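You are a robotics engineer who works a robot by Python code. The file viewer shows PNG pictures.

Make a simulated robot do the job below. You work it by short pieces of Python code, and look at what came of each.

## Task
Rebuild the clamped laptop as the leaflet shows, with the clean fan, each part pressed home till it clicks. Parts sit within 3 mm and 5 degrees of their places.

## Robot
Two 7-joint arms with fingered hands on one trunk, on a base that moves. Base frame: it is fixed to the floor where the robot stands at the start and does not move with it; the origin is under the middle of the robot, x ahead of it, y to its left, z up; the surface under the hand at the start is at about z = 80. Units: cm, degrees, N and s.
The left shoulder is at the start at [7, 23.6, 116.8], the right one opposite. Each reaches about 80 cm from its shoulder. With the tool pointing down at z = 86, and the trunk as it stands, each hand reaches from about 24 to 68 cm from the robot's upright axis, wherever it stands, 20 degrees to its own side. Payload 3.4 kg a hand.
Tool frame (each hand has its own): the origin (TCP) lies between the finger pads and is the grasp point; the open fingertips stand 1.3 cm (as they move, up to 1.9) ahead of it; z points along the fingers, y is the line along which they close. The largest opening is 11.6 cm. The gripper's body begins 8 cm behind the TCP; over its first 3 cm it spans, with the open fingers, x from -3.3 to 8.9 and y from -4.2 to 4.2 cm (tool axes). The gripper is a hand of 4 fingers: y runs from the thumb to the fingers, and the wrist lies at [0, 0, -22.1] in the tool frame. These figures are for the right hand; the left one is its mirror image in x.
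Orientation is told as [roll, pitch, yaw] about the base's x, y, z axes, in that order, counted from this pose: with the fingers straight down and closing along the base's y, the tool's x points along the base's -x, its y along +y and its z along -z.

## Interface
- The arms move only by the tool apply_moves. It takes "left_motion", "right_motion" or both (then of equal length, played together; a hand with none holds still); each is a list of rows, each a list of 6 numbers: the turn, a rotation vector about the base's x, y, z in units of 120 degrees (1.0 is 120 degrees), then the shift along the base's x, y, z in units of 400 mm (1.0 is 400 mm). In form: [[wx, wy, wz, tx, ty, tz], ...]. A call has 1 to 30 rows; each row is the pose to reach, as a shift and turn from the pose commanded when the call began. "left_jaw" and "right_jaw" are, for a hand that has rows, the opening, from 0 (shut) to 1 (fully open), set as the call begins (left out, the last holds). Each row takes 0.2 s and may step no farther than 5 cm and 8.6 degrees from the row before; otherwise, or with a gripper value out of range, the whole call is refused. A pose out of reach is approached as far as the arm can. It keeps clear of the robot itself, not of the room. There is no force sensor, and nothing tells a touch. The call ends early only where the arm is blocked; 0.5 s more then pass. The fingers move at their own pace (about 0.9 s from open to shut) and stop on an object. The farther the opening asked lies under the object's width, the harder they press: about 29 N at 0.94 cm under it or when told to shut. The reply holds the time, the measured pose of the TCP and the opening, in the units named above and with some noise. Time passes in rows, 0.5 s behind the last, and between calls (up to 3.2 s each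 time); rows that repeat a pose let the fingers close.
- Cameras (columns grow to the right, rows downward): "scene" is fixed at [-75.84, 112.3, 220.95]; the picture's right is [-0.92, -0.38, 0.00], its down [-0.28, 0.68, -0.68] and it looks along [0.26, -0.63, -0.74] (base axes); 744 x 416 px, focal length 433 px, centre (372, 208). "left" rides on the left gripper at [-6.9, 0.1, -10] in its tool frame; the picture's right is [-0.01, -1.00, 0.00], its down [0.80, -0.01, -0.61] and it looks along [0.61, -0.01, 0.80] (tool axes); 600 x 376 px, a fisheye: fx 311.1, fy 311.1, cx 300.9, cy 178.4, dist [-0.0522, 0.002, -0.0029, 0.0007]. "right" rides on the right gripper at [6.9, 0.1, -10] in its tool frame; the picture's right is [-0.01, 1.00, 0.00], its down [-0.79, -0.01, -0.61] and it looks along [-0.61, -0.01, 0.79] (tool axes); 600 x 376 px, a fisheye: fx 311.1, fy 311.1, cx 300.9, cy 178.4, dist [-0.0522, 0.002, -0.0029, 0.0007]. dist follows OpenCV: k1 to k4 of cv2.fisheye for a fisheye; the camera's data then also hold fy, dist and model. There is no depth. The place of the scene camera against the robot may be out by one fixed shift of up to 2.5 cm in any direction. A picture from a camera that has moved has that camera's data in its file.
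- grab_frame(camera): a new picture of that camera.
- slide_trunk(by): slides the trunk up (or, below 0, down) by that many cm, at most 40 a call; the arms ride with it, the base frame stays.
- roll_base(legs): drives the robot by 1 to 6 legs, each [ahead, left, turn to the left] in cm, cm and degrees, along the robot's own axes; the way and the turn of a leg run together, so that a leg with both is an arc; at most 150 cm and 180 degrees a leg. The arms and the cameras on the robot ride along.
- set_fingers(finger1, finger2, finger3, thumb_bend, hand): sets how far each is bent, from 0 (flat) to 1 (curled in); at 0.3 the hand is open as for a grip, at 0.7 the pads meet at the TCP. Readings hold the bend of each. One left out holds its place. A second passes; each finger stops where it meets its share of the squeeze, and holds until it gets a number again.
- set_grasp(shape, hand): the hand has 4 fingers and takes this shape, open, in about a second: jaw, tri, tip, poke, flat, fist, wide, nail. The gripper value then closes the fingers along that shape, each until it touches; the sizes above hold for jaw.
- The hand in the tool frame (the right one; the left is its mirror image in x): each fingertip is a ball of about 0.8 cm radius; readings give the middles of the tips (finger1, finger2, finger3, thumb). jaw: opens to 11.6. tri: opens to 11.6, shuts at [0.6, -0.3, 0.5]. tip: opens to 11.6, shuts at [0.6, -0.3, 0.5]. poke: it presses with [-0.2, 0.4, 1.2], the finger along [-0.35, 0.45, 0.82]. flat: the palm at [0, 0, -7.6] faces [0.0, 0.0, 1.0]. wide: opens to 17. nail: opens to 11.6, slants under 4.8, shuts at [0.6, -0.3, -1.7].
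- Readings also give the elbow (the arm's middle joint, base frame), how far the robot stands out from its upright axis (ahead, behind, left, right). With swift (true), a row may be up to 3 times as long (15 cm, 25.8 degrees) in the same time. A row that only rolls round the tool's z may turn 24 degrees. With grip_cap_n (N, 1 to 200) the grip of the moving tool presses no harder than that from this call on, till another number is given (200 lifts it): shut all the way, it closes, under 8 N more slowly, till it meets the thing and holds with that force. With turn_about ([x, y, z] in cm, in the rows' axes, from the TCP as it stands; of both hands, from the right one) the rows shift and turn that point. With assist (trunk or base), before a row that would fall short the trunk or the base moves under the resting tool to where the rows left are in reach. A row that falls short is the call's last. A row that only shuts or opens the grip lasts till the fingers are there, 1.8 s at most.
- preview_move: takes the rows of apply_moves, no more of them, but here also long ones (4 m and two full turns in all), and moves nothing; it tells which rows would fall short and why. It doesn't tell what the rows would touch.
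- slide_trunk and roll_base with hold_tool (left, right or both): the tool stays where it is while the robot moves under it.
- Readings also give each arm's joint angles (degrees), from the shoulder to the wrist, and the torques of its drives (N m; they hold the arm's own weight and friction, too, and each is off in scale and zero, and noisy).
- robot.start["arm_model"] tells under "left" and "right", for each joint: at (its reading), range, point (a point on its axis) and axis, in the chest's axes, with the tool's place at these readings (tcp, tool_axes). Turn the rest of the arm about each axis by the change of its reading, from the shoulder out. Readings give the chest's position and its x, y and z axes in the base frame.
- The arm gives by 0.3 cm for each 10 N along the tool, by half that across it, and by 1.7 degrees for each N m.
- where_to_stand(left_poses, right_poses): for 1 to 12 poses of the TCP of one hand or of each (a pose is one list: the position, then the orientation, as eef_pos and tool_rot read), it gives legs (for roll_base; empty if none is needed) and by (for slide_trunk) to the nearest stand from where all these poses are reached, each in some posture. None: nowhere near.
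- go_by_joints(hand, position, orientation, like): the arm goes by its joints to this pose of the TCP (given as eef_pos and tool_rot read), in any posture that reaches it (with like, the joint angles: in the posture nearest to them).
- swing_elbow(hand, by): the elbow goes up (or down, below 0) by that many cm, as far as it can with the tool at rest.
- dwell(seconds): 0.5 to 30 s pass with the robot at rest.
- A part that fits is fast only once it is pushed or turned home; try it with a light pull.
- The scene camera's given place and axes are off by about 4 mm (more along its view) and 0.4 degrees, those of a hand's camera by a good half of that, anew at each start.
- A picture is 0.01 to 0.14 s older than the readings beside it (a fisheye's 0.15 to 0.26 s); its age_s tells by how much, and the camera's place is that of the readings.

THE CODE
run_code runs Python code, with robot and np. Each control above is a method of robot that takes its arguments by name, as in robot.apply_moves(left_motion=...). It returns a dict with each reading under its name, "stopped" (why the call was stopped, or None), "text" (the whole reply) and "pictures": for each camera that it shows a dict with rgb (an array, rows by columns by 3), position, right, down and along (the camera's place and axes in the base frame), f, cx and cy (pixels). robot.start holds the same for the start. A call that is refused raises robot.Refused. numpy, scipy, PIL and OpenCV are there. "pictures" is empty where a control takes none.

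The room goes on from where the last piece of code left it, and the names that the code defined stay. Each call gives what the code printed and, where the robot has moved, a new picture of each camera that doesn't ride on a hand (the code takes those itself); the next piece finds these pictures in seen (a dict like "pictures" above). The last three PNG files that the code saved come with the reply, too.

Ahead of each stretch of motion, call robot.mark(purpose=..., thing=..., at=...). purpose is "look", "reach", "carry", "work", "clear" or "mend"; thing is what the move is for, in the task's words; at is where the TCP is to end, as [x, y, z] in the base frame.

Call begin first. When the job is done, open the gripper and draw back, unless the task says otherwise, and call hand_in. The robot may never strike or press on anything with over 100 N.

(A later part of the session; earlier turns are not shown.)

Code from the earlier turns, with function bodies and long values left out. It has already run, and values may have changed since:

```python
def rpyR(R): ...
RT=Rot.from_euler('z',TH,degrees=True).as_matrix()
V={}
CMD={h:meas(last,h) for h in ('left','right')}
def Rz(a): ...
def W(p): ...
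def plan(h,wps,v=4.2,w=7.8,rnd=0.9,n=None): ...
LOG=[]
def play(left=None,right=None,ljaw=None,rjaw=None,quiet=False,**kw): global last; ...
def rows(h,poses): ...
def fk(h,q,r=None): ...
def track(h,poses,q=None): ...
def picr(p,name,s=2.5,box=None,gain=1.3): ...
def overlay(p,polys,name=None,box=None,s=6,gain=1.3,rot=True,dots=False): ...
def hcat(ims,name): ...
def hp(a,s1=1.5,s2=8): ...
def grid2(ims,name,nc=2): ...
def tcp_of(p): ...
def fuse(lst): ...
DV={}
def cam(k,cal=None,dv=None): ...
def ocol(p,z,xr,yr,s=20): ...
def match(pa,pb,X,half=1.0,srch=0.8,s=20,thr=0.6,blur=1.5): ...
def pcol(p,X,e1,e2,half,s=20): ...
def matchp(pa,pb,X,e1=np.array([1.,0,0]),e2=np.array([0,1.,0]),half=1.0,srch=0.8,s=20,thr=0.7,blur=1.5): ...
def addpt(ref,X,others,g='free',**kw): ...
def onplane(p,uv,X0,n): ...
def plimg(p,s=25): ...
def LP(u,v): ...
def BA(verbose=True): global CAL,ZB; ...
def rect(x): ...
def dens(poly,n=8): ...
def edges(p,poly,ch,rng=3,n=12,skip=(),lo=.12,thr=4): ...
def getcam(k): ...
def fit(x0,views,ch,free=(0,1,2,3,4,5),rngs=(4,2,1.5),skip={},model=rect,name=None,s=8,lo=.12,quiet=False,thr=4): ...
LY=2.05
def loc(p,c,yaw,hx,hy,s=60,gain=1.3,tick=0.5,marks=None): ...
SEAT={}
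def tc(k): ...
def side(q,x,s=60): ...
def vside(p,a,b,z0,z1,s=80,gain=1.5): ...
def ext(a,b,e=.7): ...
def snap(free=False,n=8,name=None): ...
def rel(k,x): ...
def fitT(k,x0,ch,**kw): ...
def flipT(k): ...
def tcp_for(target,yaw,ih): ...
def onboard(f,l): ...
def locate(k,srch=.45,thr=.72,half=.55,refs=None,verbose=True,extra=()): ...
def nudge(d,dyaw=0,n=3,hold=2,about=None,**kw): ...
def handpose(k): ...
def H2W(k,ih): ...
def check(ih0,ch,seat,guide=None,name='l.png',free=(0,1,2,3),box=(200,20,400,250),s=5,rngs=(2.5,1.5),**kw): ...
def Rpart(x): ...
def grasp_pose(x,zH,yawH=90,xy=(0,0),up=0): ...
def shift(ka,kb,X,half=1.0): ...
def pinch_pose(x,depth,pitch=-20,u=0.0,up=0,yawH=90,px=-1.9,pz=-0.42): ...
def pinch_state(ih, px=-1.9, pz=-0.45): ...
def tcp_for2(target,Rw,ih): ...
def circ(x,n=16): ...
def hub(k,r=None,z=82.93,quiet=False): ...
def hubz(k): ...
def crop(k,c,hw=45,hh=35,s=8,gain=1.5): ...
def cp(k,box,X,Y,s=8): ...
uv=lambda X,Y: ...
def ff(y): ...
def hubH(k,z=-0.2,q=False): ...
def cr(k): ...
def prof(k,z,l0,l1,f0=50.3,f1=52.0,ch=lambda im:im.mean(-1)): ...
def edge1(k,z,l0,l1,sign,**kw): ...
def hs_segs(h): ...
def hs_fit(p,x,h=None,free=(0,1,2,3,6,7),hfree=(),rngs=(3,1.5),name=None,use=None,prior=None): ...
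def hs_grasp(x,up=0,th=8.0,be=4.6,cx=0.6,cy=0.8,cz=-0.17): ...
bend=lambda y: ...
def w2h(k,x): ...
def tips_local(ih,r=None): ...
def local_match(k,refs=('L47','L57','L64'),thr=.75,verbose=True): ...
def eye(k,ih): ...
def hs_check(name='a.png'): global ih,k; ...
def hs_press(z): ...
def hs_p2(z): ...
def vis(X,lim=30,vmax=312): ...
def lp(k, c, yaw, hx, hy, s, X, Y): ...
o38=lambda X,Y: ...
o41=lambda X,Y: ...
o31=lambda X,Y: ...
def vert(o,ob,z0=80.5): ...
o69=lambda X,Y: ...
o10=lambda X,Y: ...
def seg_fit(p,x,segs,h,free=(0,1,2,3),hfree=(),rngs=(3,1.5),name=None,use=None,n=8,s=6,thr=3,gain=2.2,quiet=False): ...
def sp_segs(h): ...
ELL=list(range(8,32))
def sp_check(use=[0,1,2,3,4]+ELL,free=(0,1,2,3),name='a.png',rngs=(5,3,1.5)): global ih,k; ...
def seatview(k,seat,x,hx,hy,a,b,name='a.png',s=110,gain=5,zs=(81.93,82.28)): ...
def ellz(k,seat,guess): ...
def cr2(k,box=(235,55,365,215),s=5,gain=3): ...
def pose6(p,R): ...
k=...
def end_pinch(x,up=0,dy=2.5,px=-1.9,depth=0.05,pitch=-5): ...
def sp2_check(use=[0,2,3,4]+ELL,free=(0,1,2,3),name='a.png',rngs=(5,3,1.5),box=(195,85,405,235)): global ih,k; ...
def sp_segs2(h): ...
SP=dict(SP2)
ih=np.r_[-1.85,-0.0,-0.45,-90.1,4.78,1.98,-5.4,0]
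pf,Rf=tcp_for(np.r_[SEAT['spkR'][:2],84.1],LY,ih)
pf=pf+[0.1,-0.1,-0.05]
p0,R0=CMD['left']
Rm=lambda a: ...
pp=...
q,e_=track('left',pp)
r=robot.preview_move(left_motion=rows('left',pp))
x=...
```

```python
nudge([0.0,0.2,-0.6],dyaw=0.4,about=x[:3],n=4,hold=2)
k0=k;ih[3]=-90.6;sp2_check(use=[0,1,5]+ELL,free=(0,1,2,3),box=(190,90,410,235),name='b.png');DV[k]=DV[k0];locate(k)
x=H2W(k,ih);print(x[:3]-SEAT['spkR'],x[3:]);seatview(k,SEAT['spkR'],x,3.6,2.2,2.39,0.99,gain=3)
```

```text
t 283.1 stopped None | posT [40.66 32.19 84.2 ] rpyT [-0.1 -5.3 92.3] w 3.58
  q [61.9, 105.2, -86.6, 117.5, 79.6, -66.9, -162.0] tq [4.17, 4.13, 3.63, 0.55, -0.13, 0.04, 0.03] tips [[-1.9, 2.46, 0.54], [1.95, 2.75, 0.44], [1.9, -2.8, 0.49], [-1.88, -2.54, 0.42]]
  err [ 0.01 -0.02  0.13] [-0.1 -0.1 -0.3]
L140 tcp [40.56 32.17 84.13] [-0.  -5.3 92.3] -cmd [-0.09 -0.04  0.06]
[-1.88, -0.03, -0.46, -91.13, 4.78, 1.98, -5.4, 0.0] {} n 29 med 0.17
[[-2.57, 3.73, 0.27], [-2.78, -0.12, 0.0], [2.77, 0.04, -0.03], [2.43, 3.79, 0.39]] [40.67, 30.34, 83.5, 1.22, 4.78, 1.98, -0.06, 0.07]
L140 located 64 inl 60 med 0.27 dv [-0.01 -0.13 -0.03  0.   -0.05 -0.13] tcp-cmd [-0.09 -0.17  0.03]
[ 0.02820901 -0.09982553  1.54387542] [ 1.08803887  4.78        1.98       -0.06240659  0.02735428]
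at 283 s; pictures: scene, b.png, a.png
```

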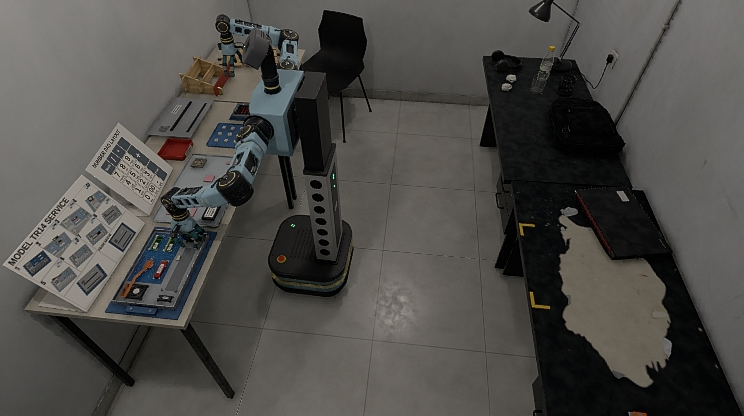

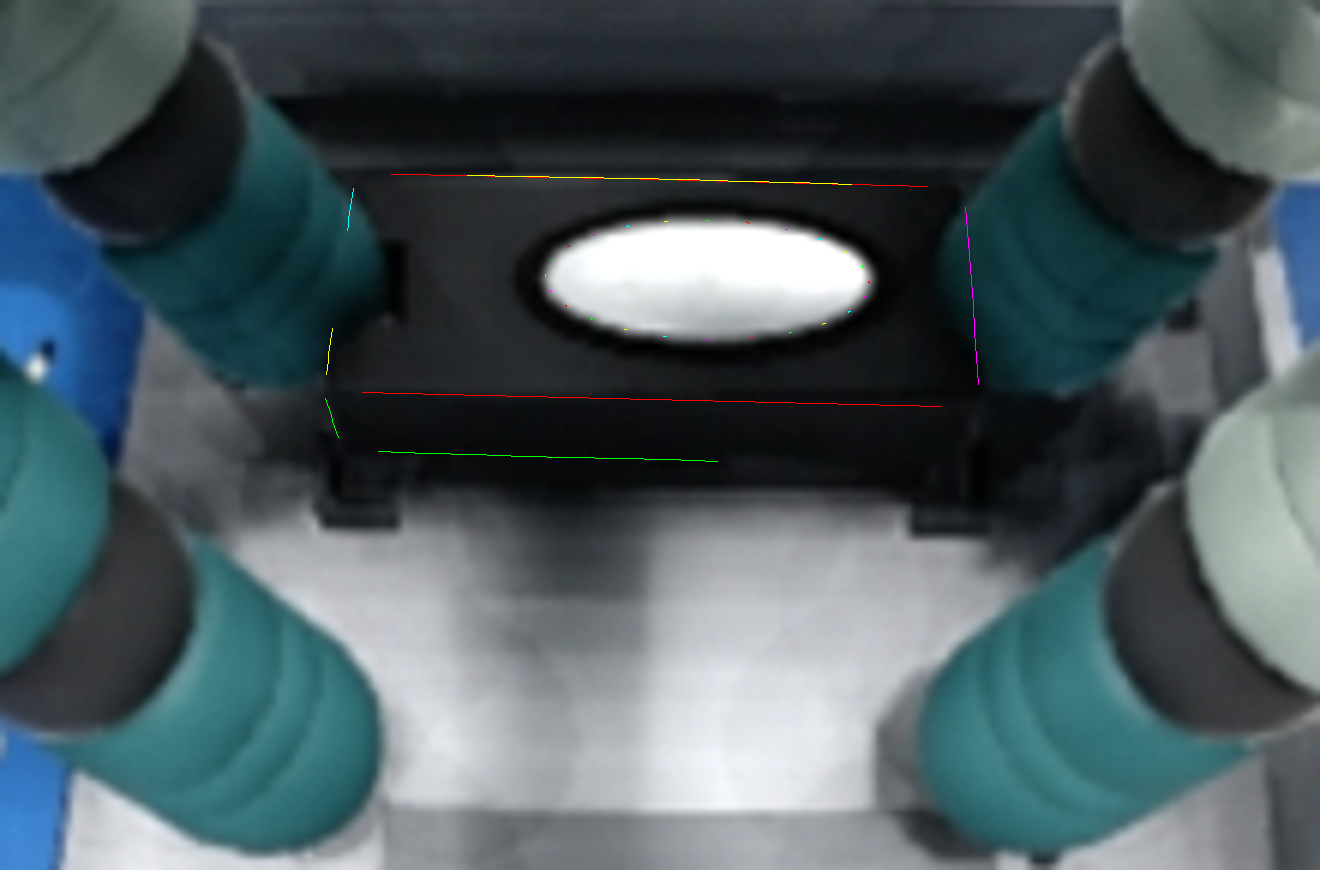

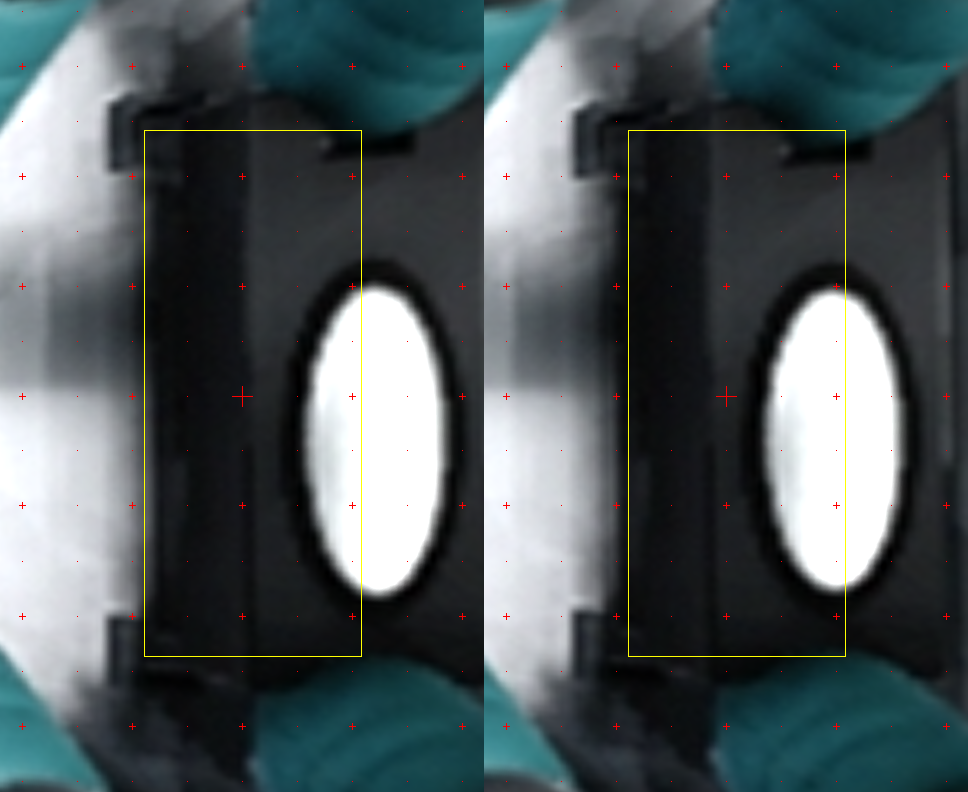

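```python
nudge([0.0,0.1,-0.42],n=3,hold=2)
k0=k;ih[3]=-89.8;sp2_check(use=ELL,free=(0,1,2),box=(190,90,410,235),name='b.png');DV[k]=DV[k0];locate(k)
x=H2W(k,ih);print(x[:3]-SEAT['spkR'],x[3:]);seatview(k,SEAT['spkR'],x,3.6,2.2,2.39,0.99,gain=4)
```

```text
t 284.2 stopped None | posT [40.61 32.15 83.57] rpyT [-0.1 -5.3 92.3] w 3.58
  q [61.4, 104.8, -87.1, 117.1, 79.3, -66.0, -161.9] tq [4.11, 4.59, 3.58, 0.55, 0.01, -0.01, -0.07] tips [[-1.9, 2.46, 0.54], [1.95, 2.75, 0.44], [1.9, -2.8, 0.49], [-1.88, -2.54, 0.42]]
  err [-0.03 -0.16 -0.08] [-0.1 -0.1 -0.3]
L141 tcp [40.62 32.16 83.67] [-0.1 -5.3 92.3] -cmd [-0.03 -0.15  0.02]
[-1.84, -0.04, -0.41, -89.8, 4.78, 1.98, -5.4, 0.0] {} n 24 med 0.12
[[-2.48, 3.74, 0.23], [-2.79, -0.1, -0.04], [2.76, -0.06, -0.08], [2.52, 3.7, 0.34]] [40.73, 30.37, 83.09, 2.45, 4.78, 1.98, -0.1, -0.14]
L141 located 67 inl 62 med 0.28 dv [-0.13 -0.05 -0.05 -0.02  0.03 -0.03] tcp-cmd [-0.16 -0.2  -0.03]
[-0.0300572   0.00524237  1.10833328] [ 2.41432543  4.78        1.98       -0.11852229 -0.1026953 ]
at 284 s; pictures: scene, b.png, a.png
```

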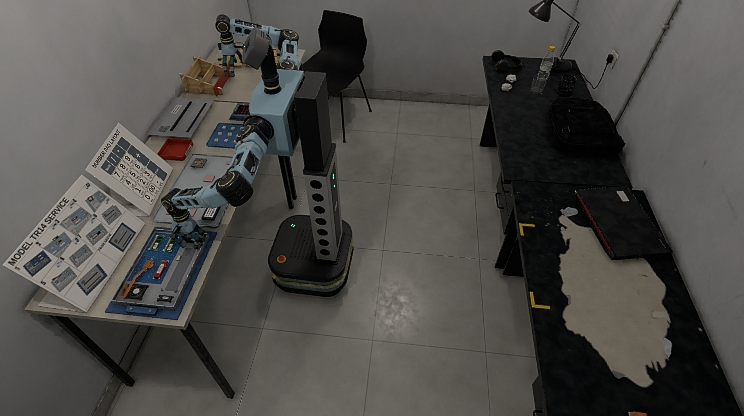

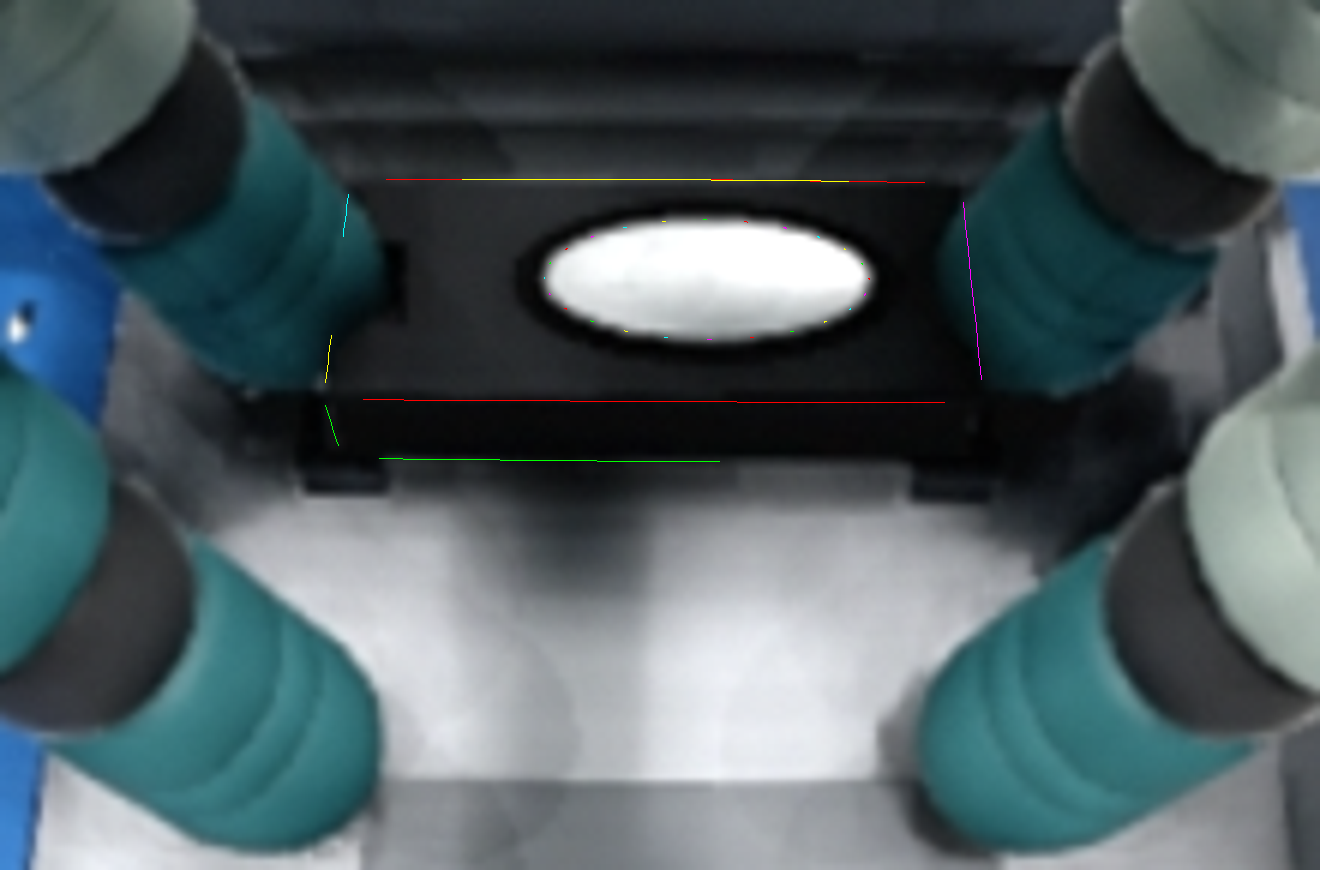

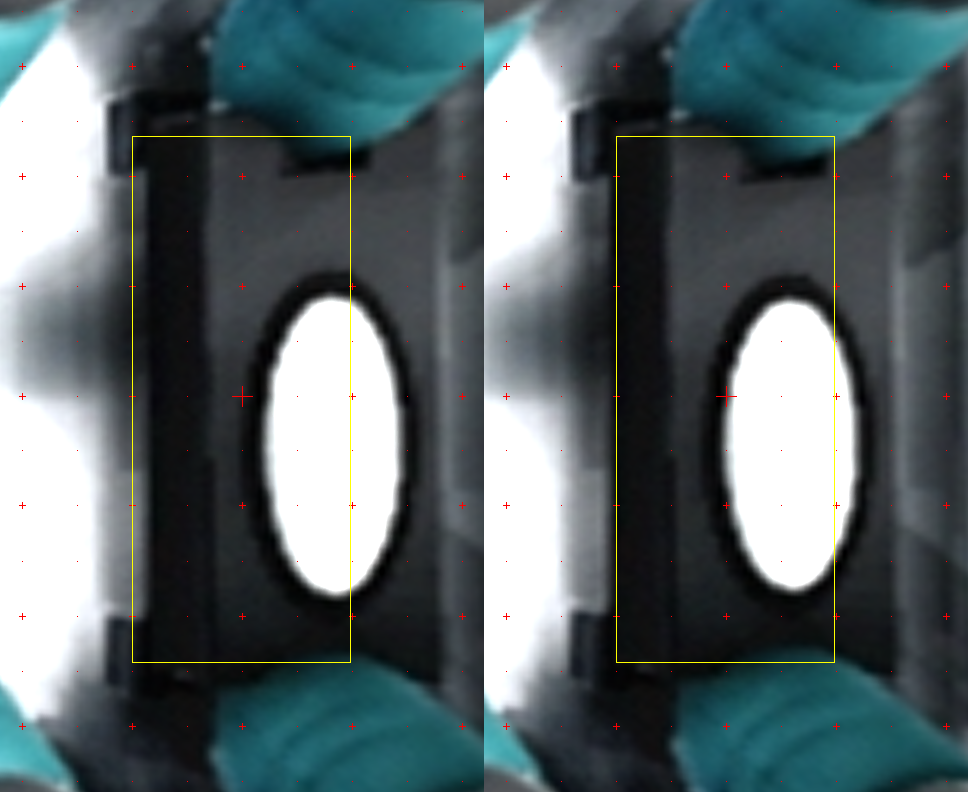

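```python
import inspect
k=snap(name='a.png')
```

```text
L142 tcp [40.62 32.16 83.67] [-0.1 -5.3 92.3] -cmd [-0.03 -0.15  0.02]
at 284 s; pictures: a.png
```

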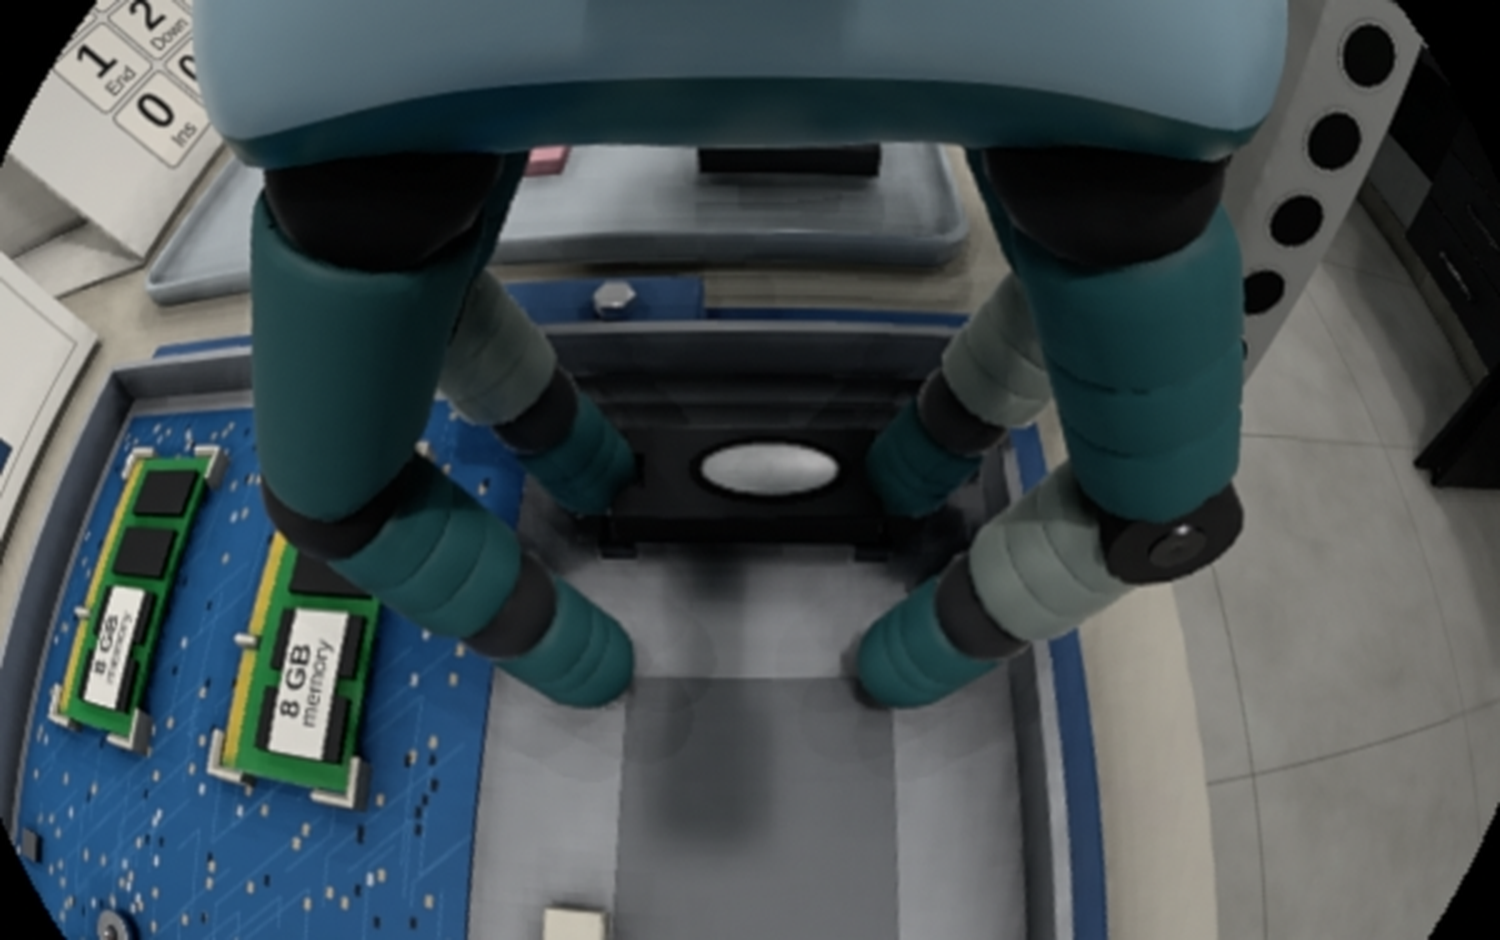

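```python
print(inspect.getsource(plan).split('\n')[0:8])
p,R=CMD['left']
xb=H2W(k,ih);print(np.round(xb,2))
robot.mark(purpose="carry",thing="right speaker",at=W(p))
play(left=[(p+[0,0,-.03],R)]*3,ljaw=.466,grip_cap_n=20)
k=snap(name='b.png')
ih=w2h(k,xb)
ih,_=seg_fit(flipT(k),ih,sp_segs2,SP,free=(0,1,2,3),use=[0,2,3,4]+ELL,rngs=(5,3,1.5))
print(np.round(H2W(k,ih),2),tips_local(ih))
hcat([overlay(flipT(k),[ih[:3]+np.linspace(s_[0],s_[1],8)@Rpart(ih).T for s_ in sp_segs2(SP)],None,box=(195,85,405,235),s=6,gain=3)],'a.png')
```

```text
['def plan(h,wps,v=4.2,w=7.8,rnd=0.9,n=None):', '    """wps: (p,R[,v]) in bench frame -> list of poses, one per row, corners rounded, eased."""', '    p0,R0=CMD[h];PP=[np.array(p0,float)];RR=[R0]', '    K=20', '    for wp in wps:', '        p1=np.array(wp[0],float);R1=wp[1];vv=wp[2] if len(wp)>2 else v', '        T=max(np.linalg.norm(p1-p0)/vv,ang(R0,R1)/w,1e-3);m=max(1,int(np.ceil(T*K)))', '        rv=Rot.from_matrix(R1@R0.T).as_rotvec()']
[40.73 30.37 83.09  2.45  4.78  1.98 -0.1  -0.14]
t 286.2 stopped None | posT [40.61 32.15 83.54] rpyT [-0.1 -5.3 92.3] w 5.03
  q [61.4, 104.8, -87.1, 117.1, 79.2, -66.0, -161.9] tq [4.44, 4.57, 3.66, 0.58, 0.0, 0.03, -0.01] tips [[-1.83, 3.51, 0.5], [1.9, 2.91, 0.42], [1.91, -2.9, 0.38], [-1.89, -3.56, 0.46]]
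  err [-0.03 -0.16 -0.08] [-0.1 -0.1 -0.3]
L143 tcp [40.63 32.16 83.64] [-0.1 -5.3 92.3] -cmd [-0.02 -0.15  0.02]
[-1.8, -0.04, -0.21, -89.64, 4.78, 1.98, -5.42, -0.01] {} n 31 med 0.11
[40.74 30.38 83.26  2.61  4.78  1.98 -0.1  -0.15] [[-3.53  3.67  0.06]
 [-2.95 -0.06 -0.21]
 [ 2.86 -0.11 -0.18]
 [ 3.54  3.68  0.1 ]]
at 286 s; pictures: scene, b.png, a.png
```

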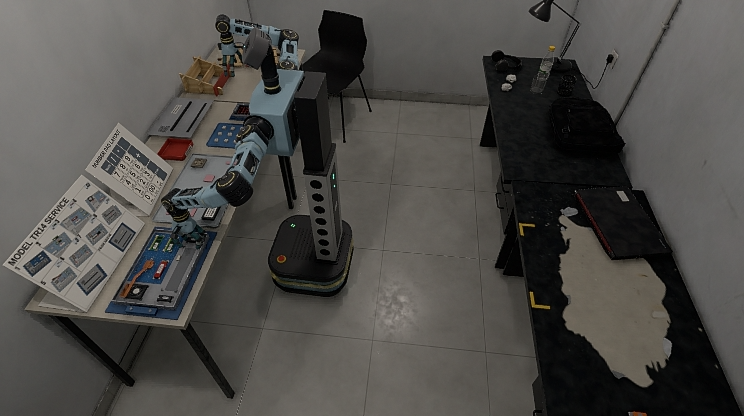

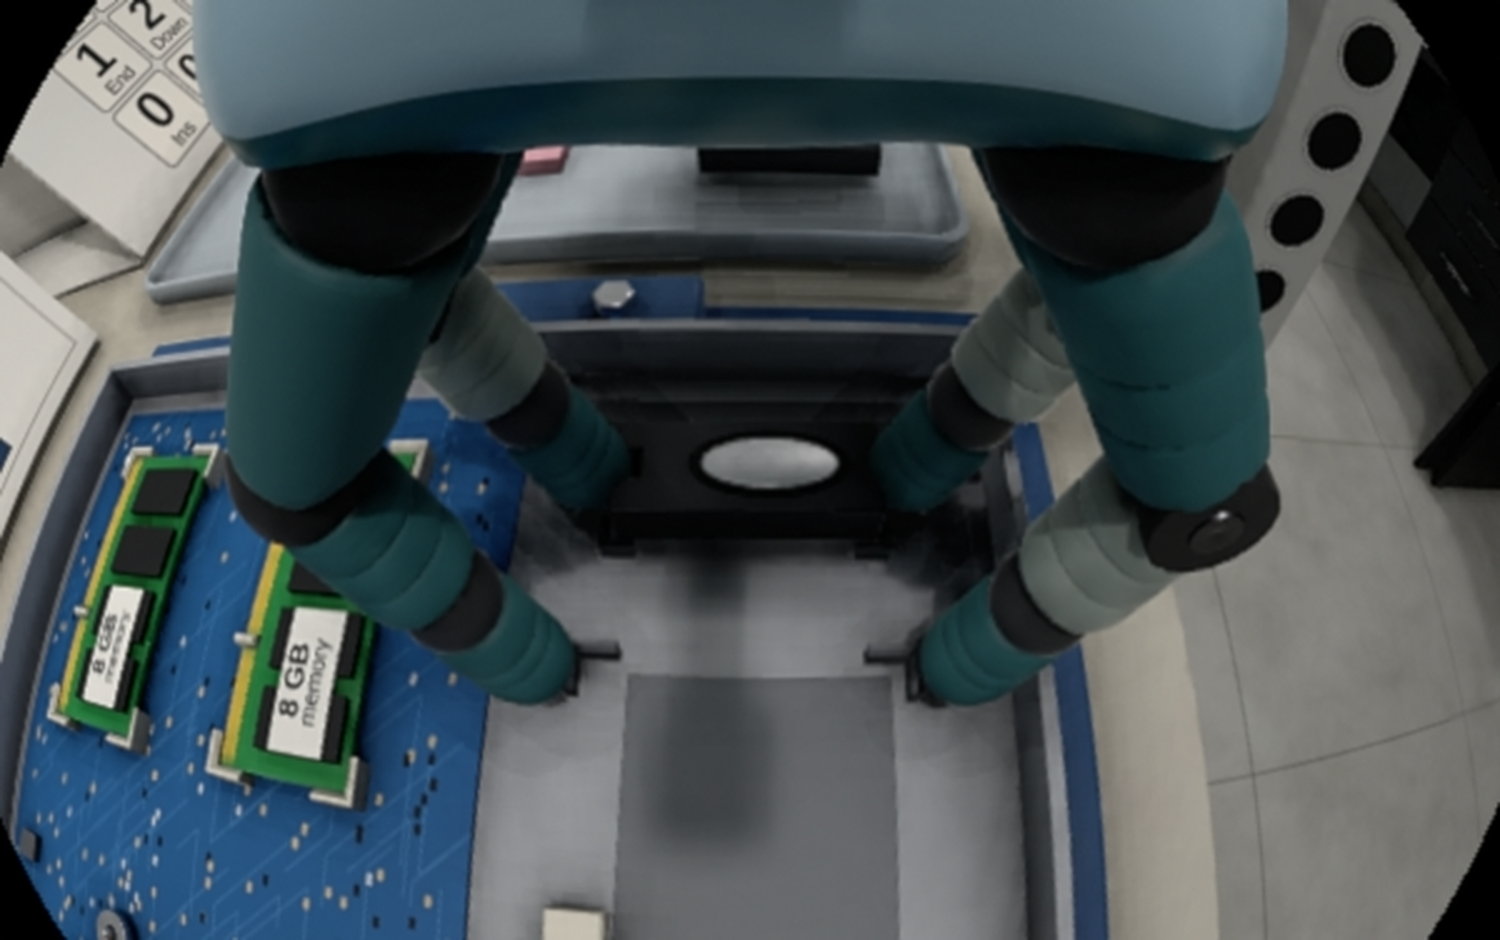

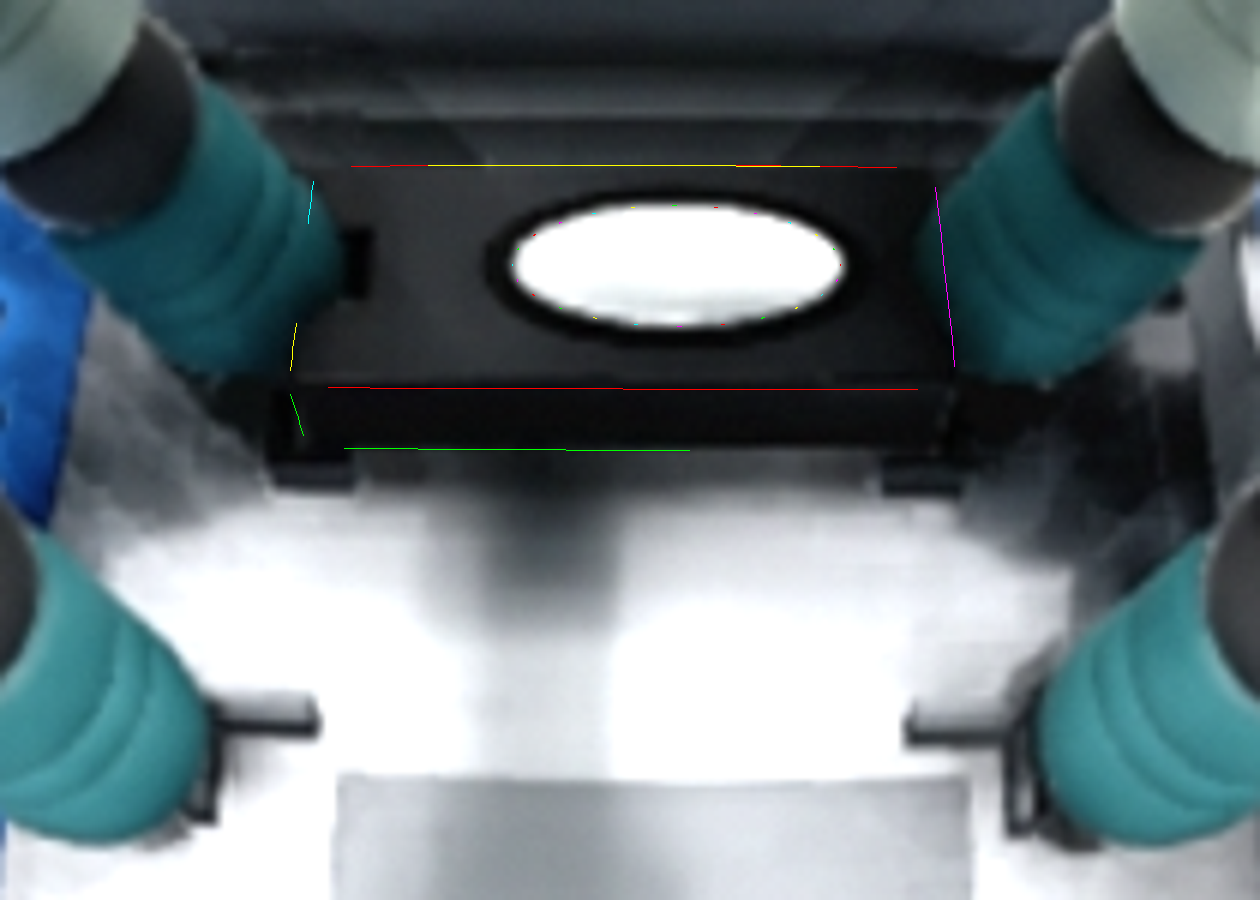

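```python
r=robot.grab_frame(camera='left');print(r['text'][:1500])
k=snap()
ih,_=seg_fit(flipT(k),ih,sp_segs2,SP,free=(0,1,2,3),use=[0,2,3,4]+ELL,rngs=(5,3,1.5))
print(np.round(H2W(k,ih),2),tips_local(ih))
picr(V['L142'],'b.png',s=6,box=(195,140,405,290),gain=3)
picr(V[k],'a.png',s=6,box=(195,140,405,290),gain=3)
for L in LOG[-12:]:
    print(L['t'],L['left_width'],L['left_fingertips'],L.get('left_finger bends',None))
```

```text
taken
L144 tcp [40.63 32.16 83.64] [-0.1 -5.3 92.3] -cmd [-0.02 -0.15  0.02]
[-1.83, -0.04, -0.24, -89.57, 4.78, 1.98, -5.42, -0.01] {} n 30 med 0.12
[40.74 30.36 83.23  2.67  4.78  1.98 -0.1  -0.16] [[-3.53  3.69  0.09]
 [-2.95 -0.03 -0.18]
 [ 2.86 -0.09 -0.15]
 [ 3.54  3.7   0.13]]
259.1 1.62 [[-1.96, 1.59, 0.51], [1.85, 1.64, 0.37], [1.86, -1.59, 0.54], [-1.93, -1.62, 0.51]] None
260.5 2.61 [[-1.86, 2.22, 0.49], [1.84, 2.12, 0.48], [1.83, -2.15, 0.48], [-1.91, -2.22, 0.51]] None
265.5 5.4 [[-1.91, 3.48, 0.5], [1.94, 3.51, 0.49], [1.91, -3.52, 0.53], [-1.92, -3.53, 0.49]] None
269.0 5.4 [[-1.91, 3.48, 0.5], [1.94, 3.51, 0.49], [1.91, -3.52, 0.53], [-1.92, -3.53, 0.49]] None
270.3 5.4 [[-1.91, 3.48, 0.5], [1.94, 3.51, 0.49], [1.91, -3.52, 0.53], [-1.92, -3.53, 0.49]] None
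270.9 5.4 [[-1.91, 3.48, 0.5], [1.94, 3.51, 0.49], [1.91, -3.52, 0.53], [-1.92, -3.53, 0.49]] None
273.9 3.58 [[-1.9, 2.46, 0.54], [1.97, 2.94, 0.44], [1.91, -2.93, 0.49], [-1.88, -2.54, 0.42]] None
275.5 3.59 [[-1.9, 2.46, 0.54], [1.97, 2.94, 0.44], [1.9, -2.8, 0.49], [-1.88, -2.54, 0.42]] None
281.9 3.58 [[-1.9, 2.46, 0.54], [1.95, 2.75, 0.44], [1.9, -2.8, 0.49], [-1.88, -2.54, 0.42]] None
283.1 3.58 [[-1.9, 2.46, 0.54], [1.95, 2.75, 0.44], [1.9, -2.8, 0.49], [-1.88, -2.54, 0.42]] None
284.2 3.58 [[-1.9, 2.46, 0.54], [1.95, 2.75, 0.44], [1.9, -2.8, 0.49], [-1.88, -2.54, 0.42]] None
286.2 5.03 [[-1.83, 3.51, 0.5], [1.9, 2.91, 0.42], [1.91, -2.9, 0.38], [-1.89, -3.56, 0.46]] None
at 286 s; pictures: b.png, a.png
```

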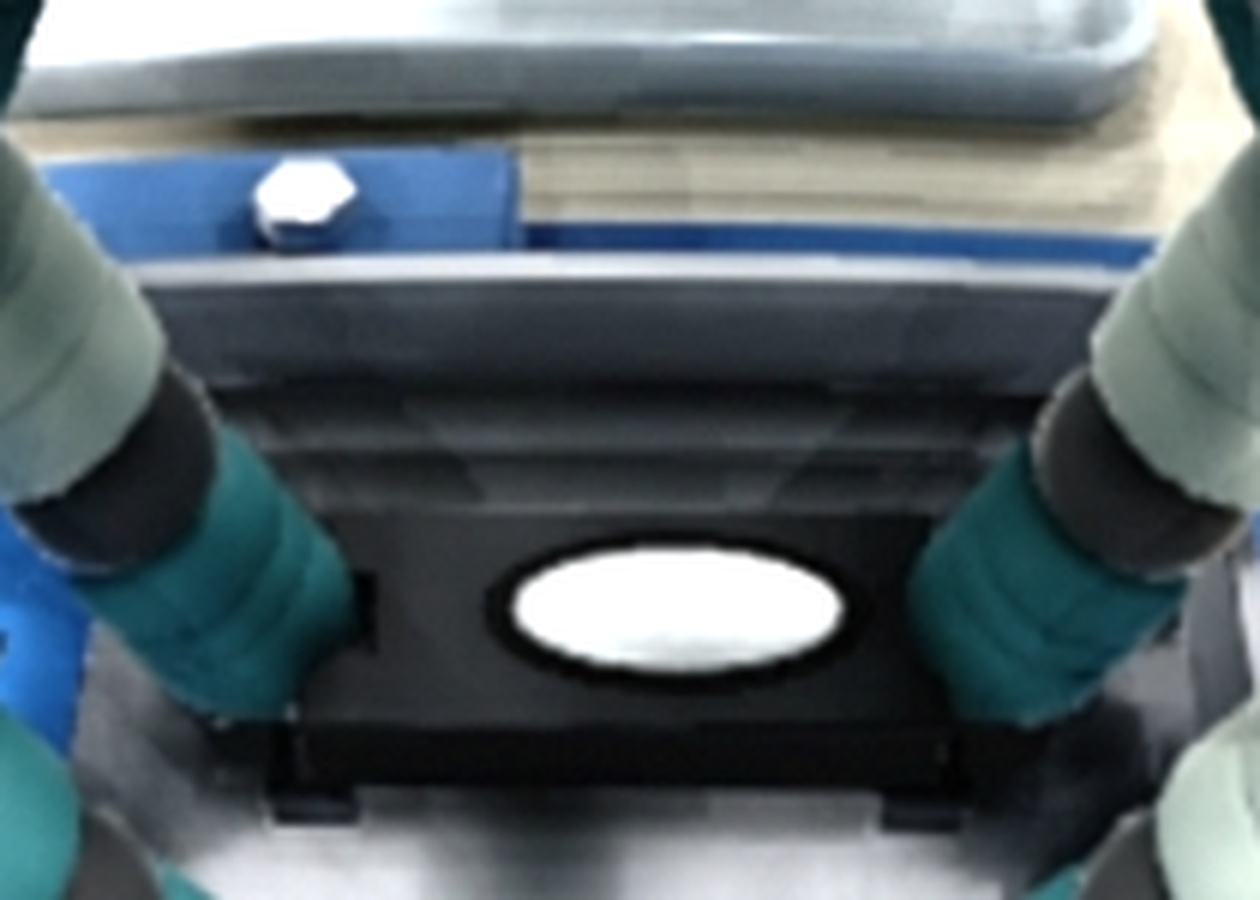

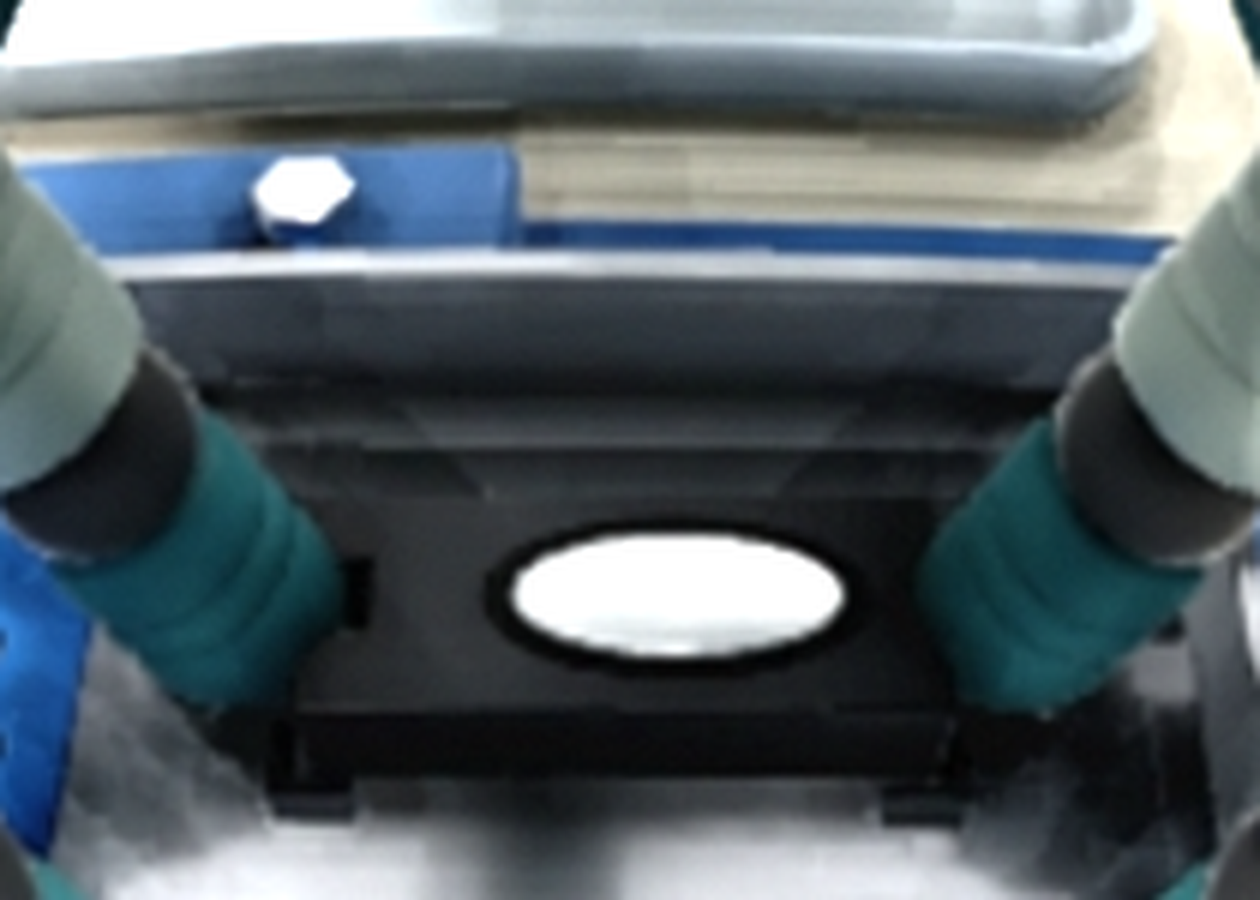

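```python
p,R=CMD['left']
robot.mark(purpose="clear",thing="right speaker",at=W(p+[0,0,.22]))
nudge([0,0,.22],n=3,hold=2,ljaw=.42)
k=snap()
ih[2]-=.35
ih,_=seg_fit(flipT(k),ih,sp_segs2,SP,free=(0,1,2,3),use=[0,2,3,4]+ELL,rngs=(6,3,1.5))
print(np.round(H2W(k,ih),2),tips_local(ih))
hcat([overlay(flipT(k),[ih[:3]+np.linspace(s_[0],s_[1],8)@Rpart(ih).T for s_ in sp_segs2(SP)],None,box=(195,85,405,235),s=6,gain=3)],'a.png')
```

```text
t 287.8 stopped None | posT [40.56 32.23 83.73] rpyT [-0.1 -5.3 92.3] w 4.89
  q [61.5, 105.1, -86.8, 117.2, 79.5, -66.3, -162.2] tq [4.4, 4.35, 3.77, 0.45, -0.07, 0.01, -0.05] tips [[-1.94, 3.31, 0.52], [1.89, 2.99, 0.47], [1.98, -3.17, 0.37], [-1.89, -3.28, 0.38]]
  err [-0.09 -0.07 -0.11] [-0.1 -0.1 -0.3]
L145 tcp [40.57 32.25 83.83] [-0.1 -5.2 92.3] -cmd [-0.08 -0.06 -0.02]
[-1.81, -0.05, -0.34, -89.73, 4.78, 1.98, -5.42, -0.01] {} n 41 med 0.23
[40.68 30.48 83.32  2.57  4.78  1.98 -0.18 -0.09] [[-3.34  3.77  0.18]
 [-3.04 -0.05 -0.13]
 [ 3.12 -0.18 -0.05]
 [ 3.25  3.67  0.31]]
at 288 s; pictures: scene, a.png
```

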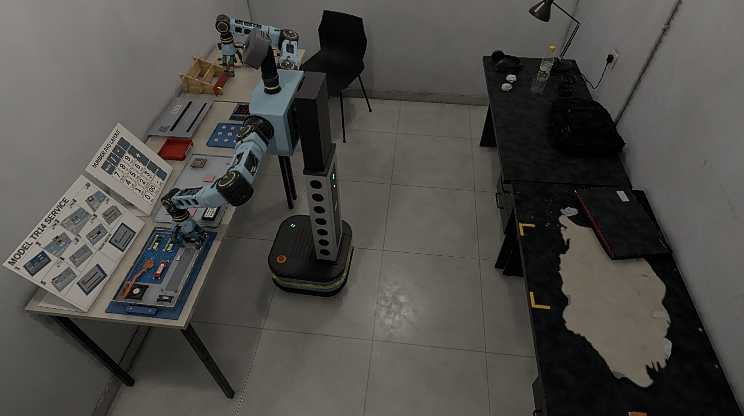

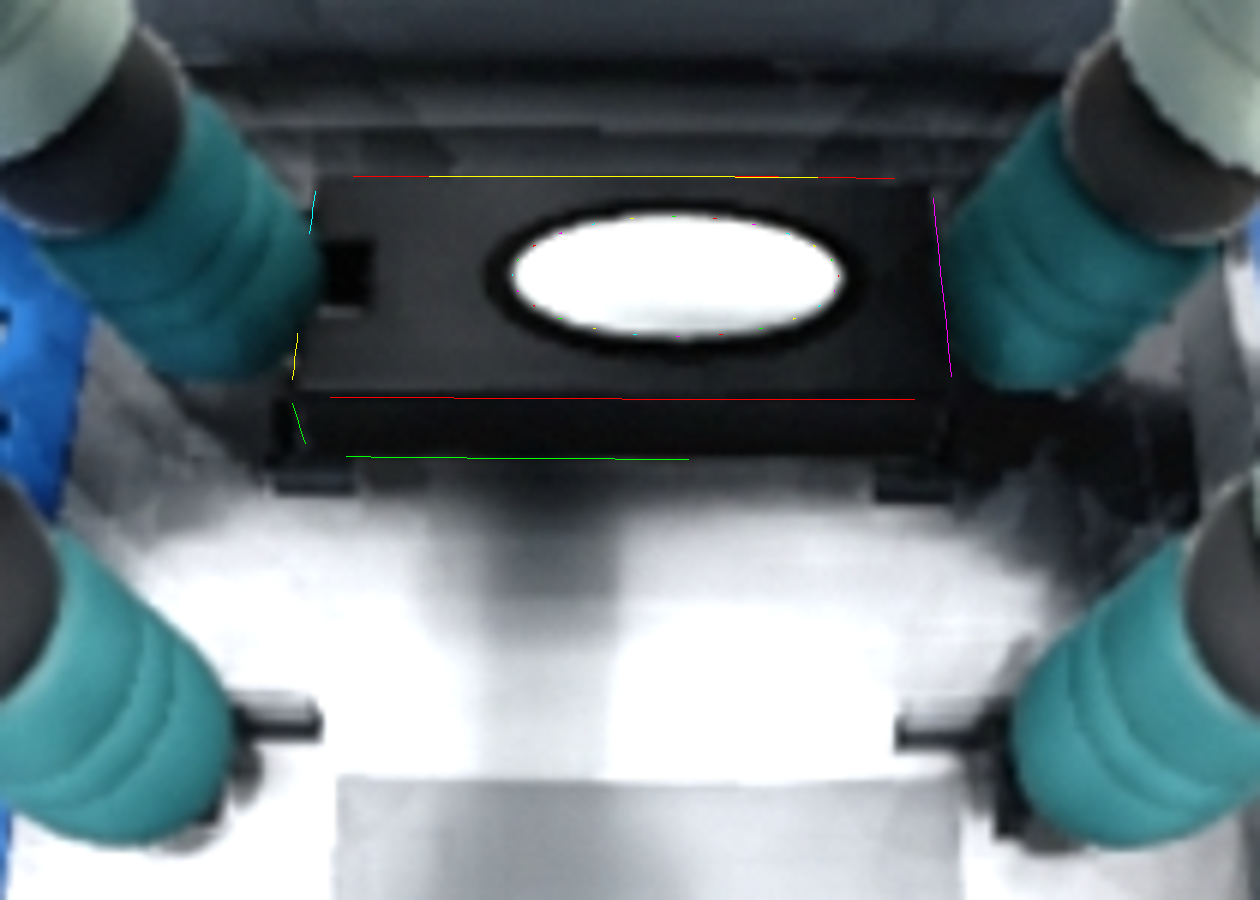

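```python
nudge([0.02,-.07,.15],n=3,hold=2)
k=snap()
ih,_=seg_fit(flipT(k),ih+[0,0,-.2,0,0,0,0,0],sp_segs2,SP,free=(0,1,2,3),use=[0,2,3,4]+ELL,rngs=(6,3,1.5))
print(np.round(H2W(k,ih),2),tips_local(ih))
hcat([overlay(flipT(k),[ih[:3]+np.linspace(s_[0],s_[1],8)@Rpart(ih).T for s_ in sp_segs2(SP)],None,box=(195,85,405,235),s=6,gain=3)],'a.png')
```

```text
t 289.0 stopped None | posT [40.68 32.18 83.97] rpyT [-0.1 -5.3 92.3] w 4.96
  q [61.6, 105.0, -86.5, 117.3, 79.6, -66.7, -162.0] tq [4.66, 4.5, 3.84, 0.72, -0.03, -0.02, -0.07] tips [[-1.94, 3.31, 0.52], [1.88, 3.27, 0.41], [1.94, -3.17, 0.39], [-1.89, -3.28, 0.38]]
  err [ 0.02 -0.05 -0.02] [-0.1 -0.1 -0.3]
L146 tcp [40.62 32.14 84.  ] [-0.1 -5.3 92.4] -cmd [-0.05 -0.1   0.01]
[-1.84, 0.02, -0.77, -89.28, 4.78, 1.98, -5.42, -0.01] {} n 48 med 0.11
[40.67 30.38 83.07  3.1   4.78  1.98 -0.16 -0.13] [[-3.24  3.78  0.61]
 [-3.25 -0.03  0.36]
 [ 3.19 -0.18  0.37]
 [ 3.35  3.63  0.74]]
at 289 s; pictures: scene, a.png
```

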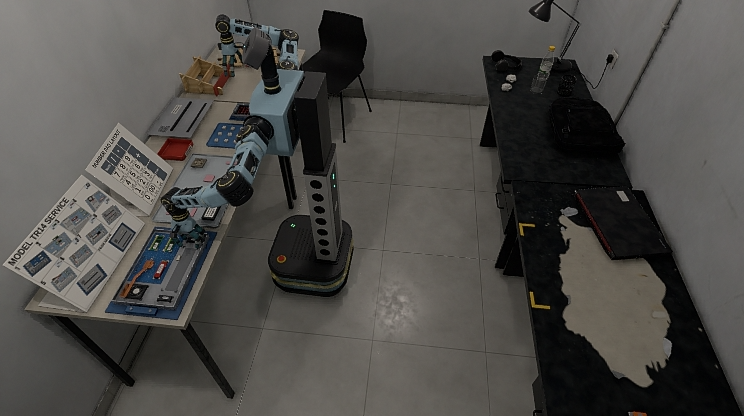

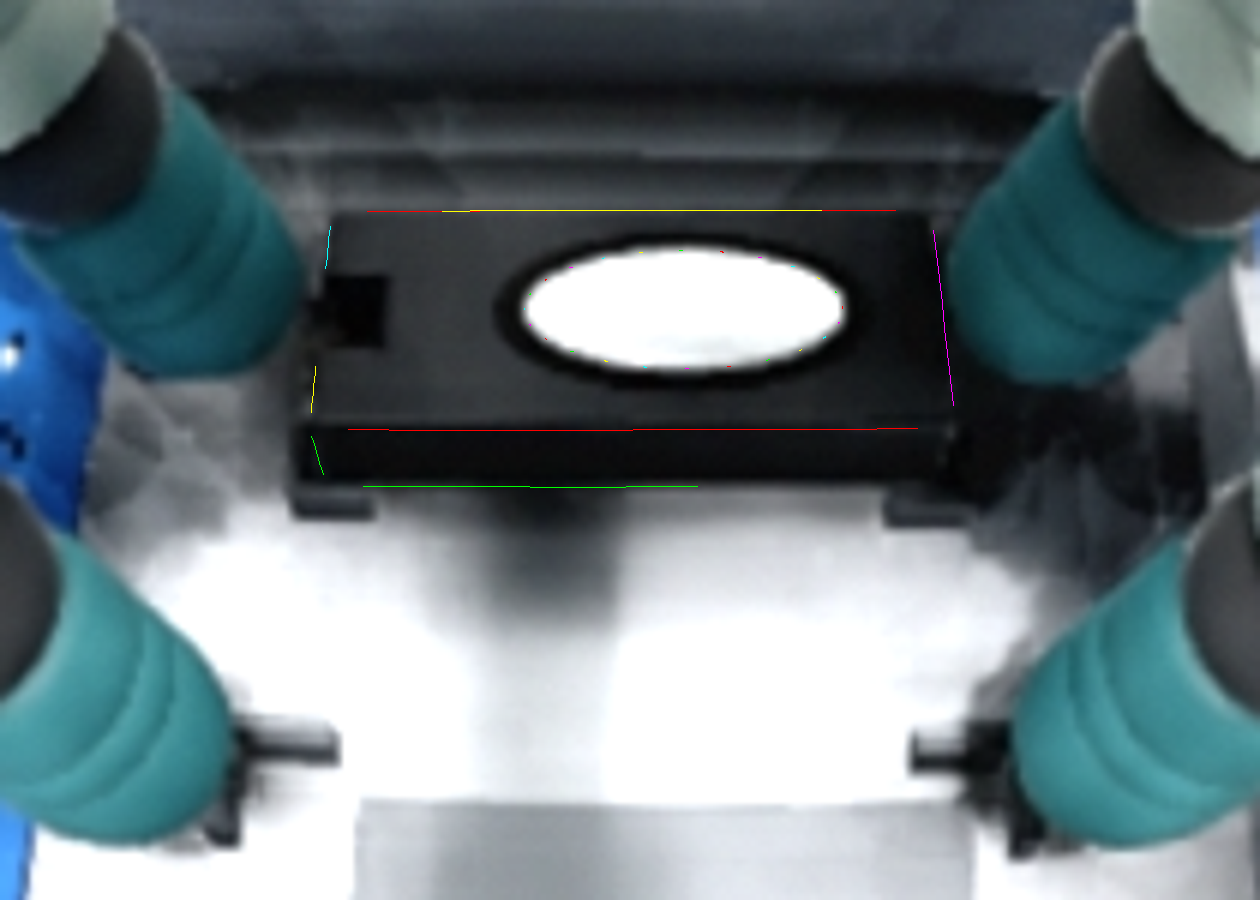

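```python
for L in LOG[-22:-12]:
    print(L['t'],np.round(RT.T@np.array(L['left_eef_pos']),2),L['left_width'],L['left_joint torques'])
p,R=CMD['left']
top=np.array([p[0]-.02,p[1]+.02,84.85])
robot.mark(purpose="work",thing="right speaker",at=W([top[0],top[1],84.0]))
play(left=plan('left',[(top,R)],n=3),quiet=True)
play(left=[(top,R)]*3,ljaw=0,grip_cap_n=20)
k=snap(name='a.png')
```

```text
247.1 [39.57 56.9  83.71] 1.77 [4.01, 4.49, 3.68, -0.66, -0.04, 0.05, -0.01]
248.2 [39.58 56.75 83.34] 1.78 [3.33, 4.08, 3.5, -0.46, 0.16, -0.13, -0.08]
249.5 [39.56 56.76 83.29] 2.63 [4.57, 4.79, 3.78, -0.46, 0.06, -0.01, -0.03]
250.5 [39.63 56.9  84.61] 2.63 [4.97, 4.77, 4.26, -0.69, 0.05, -0.04, -0.1]
253.6 [39.8  56.82 84.23] 0.0 [-7.59, -0.1, -3.83, 3.76, 0.74, -1.6, -0.2]
254.6 [39.53 56.83 84.54] 0.0 [4.67, 4.33, 4.13, -1.12, 0.05, -0.12, -0.09]
256.8 [39.55 56.82 83.2 ] 2.58 [4.94, 5.21, 3.81, -0.47, 0.0, -0.03, -0.03]
258.2 [39.63 56.84 83.24] 1.66 [4.63, 4.74, 4.08, 0.92, 0.48, -0.19, 0.08]
259.1 [39.63 56.88 83.29] 1.62 [5.82, 5.49, 4.85, -0.76, 0.07, 0.02, -0.03]
260.5 [39.63 56.97 85.88] 2.61 [5.1, 5.31, 4.18, 0.15, 0.13, -0.08, -0.11]
t 293.0 stopped None | posT [40.61 32.18 84.81] rpyT [-0.1 -5.3 92.3] w 0.0
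  q [65.1, 105.8, -88.0, 117.9, 79.9, -68.7, -162.7] tq [4.41, 3.94, 3.98, 0.32, -0.11, -0.04, 0.0] tips [[-1.89, 0.61, 0.51], [1.9, 0.63, 0.46], [1.86, -0.34, 0.38], [-1.89, -0.4, 0.41]]
  err [-0.04 -0.08 -0.04] [-0.1 -0.1 -0.3]
L147 tcp [40.58 32.14 84.79] [-0.1 -5.3 92.3] -cmd [-0.07 -0.12 -0.06]
at 293 s; pictures: scene, a.png
```

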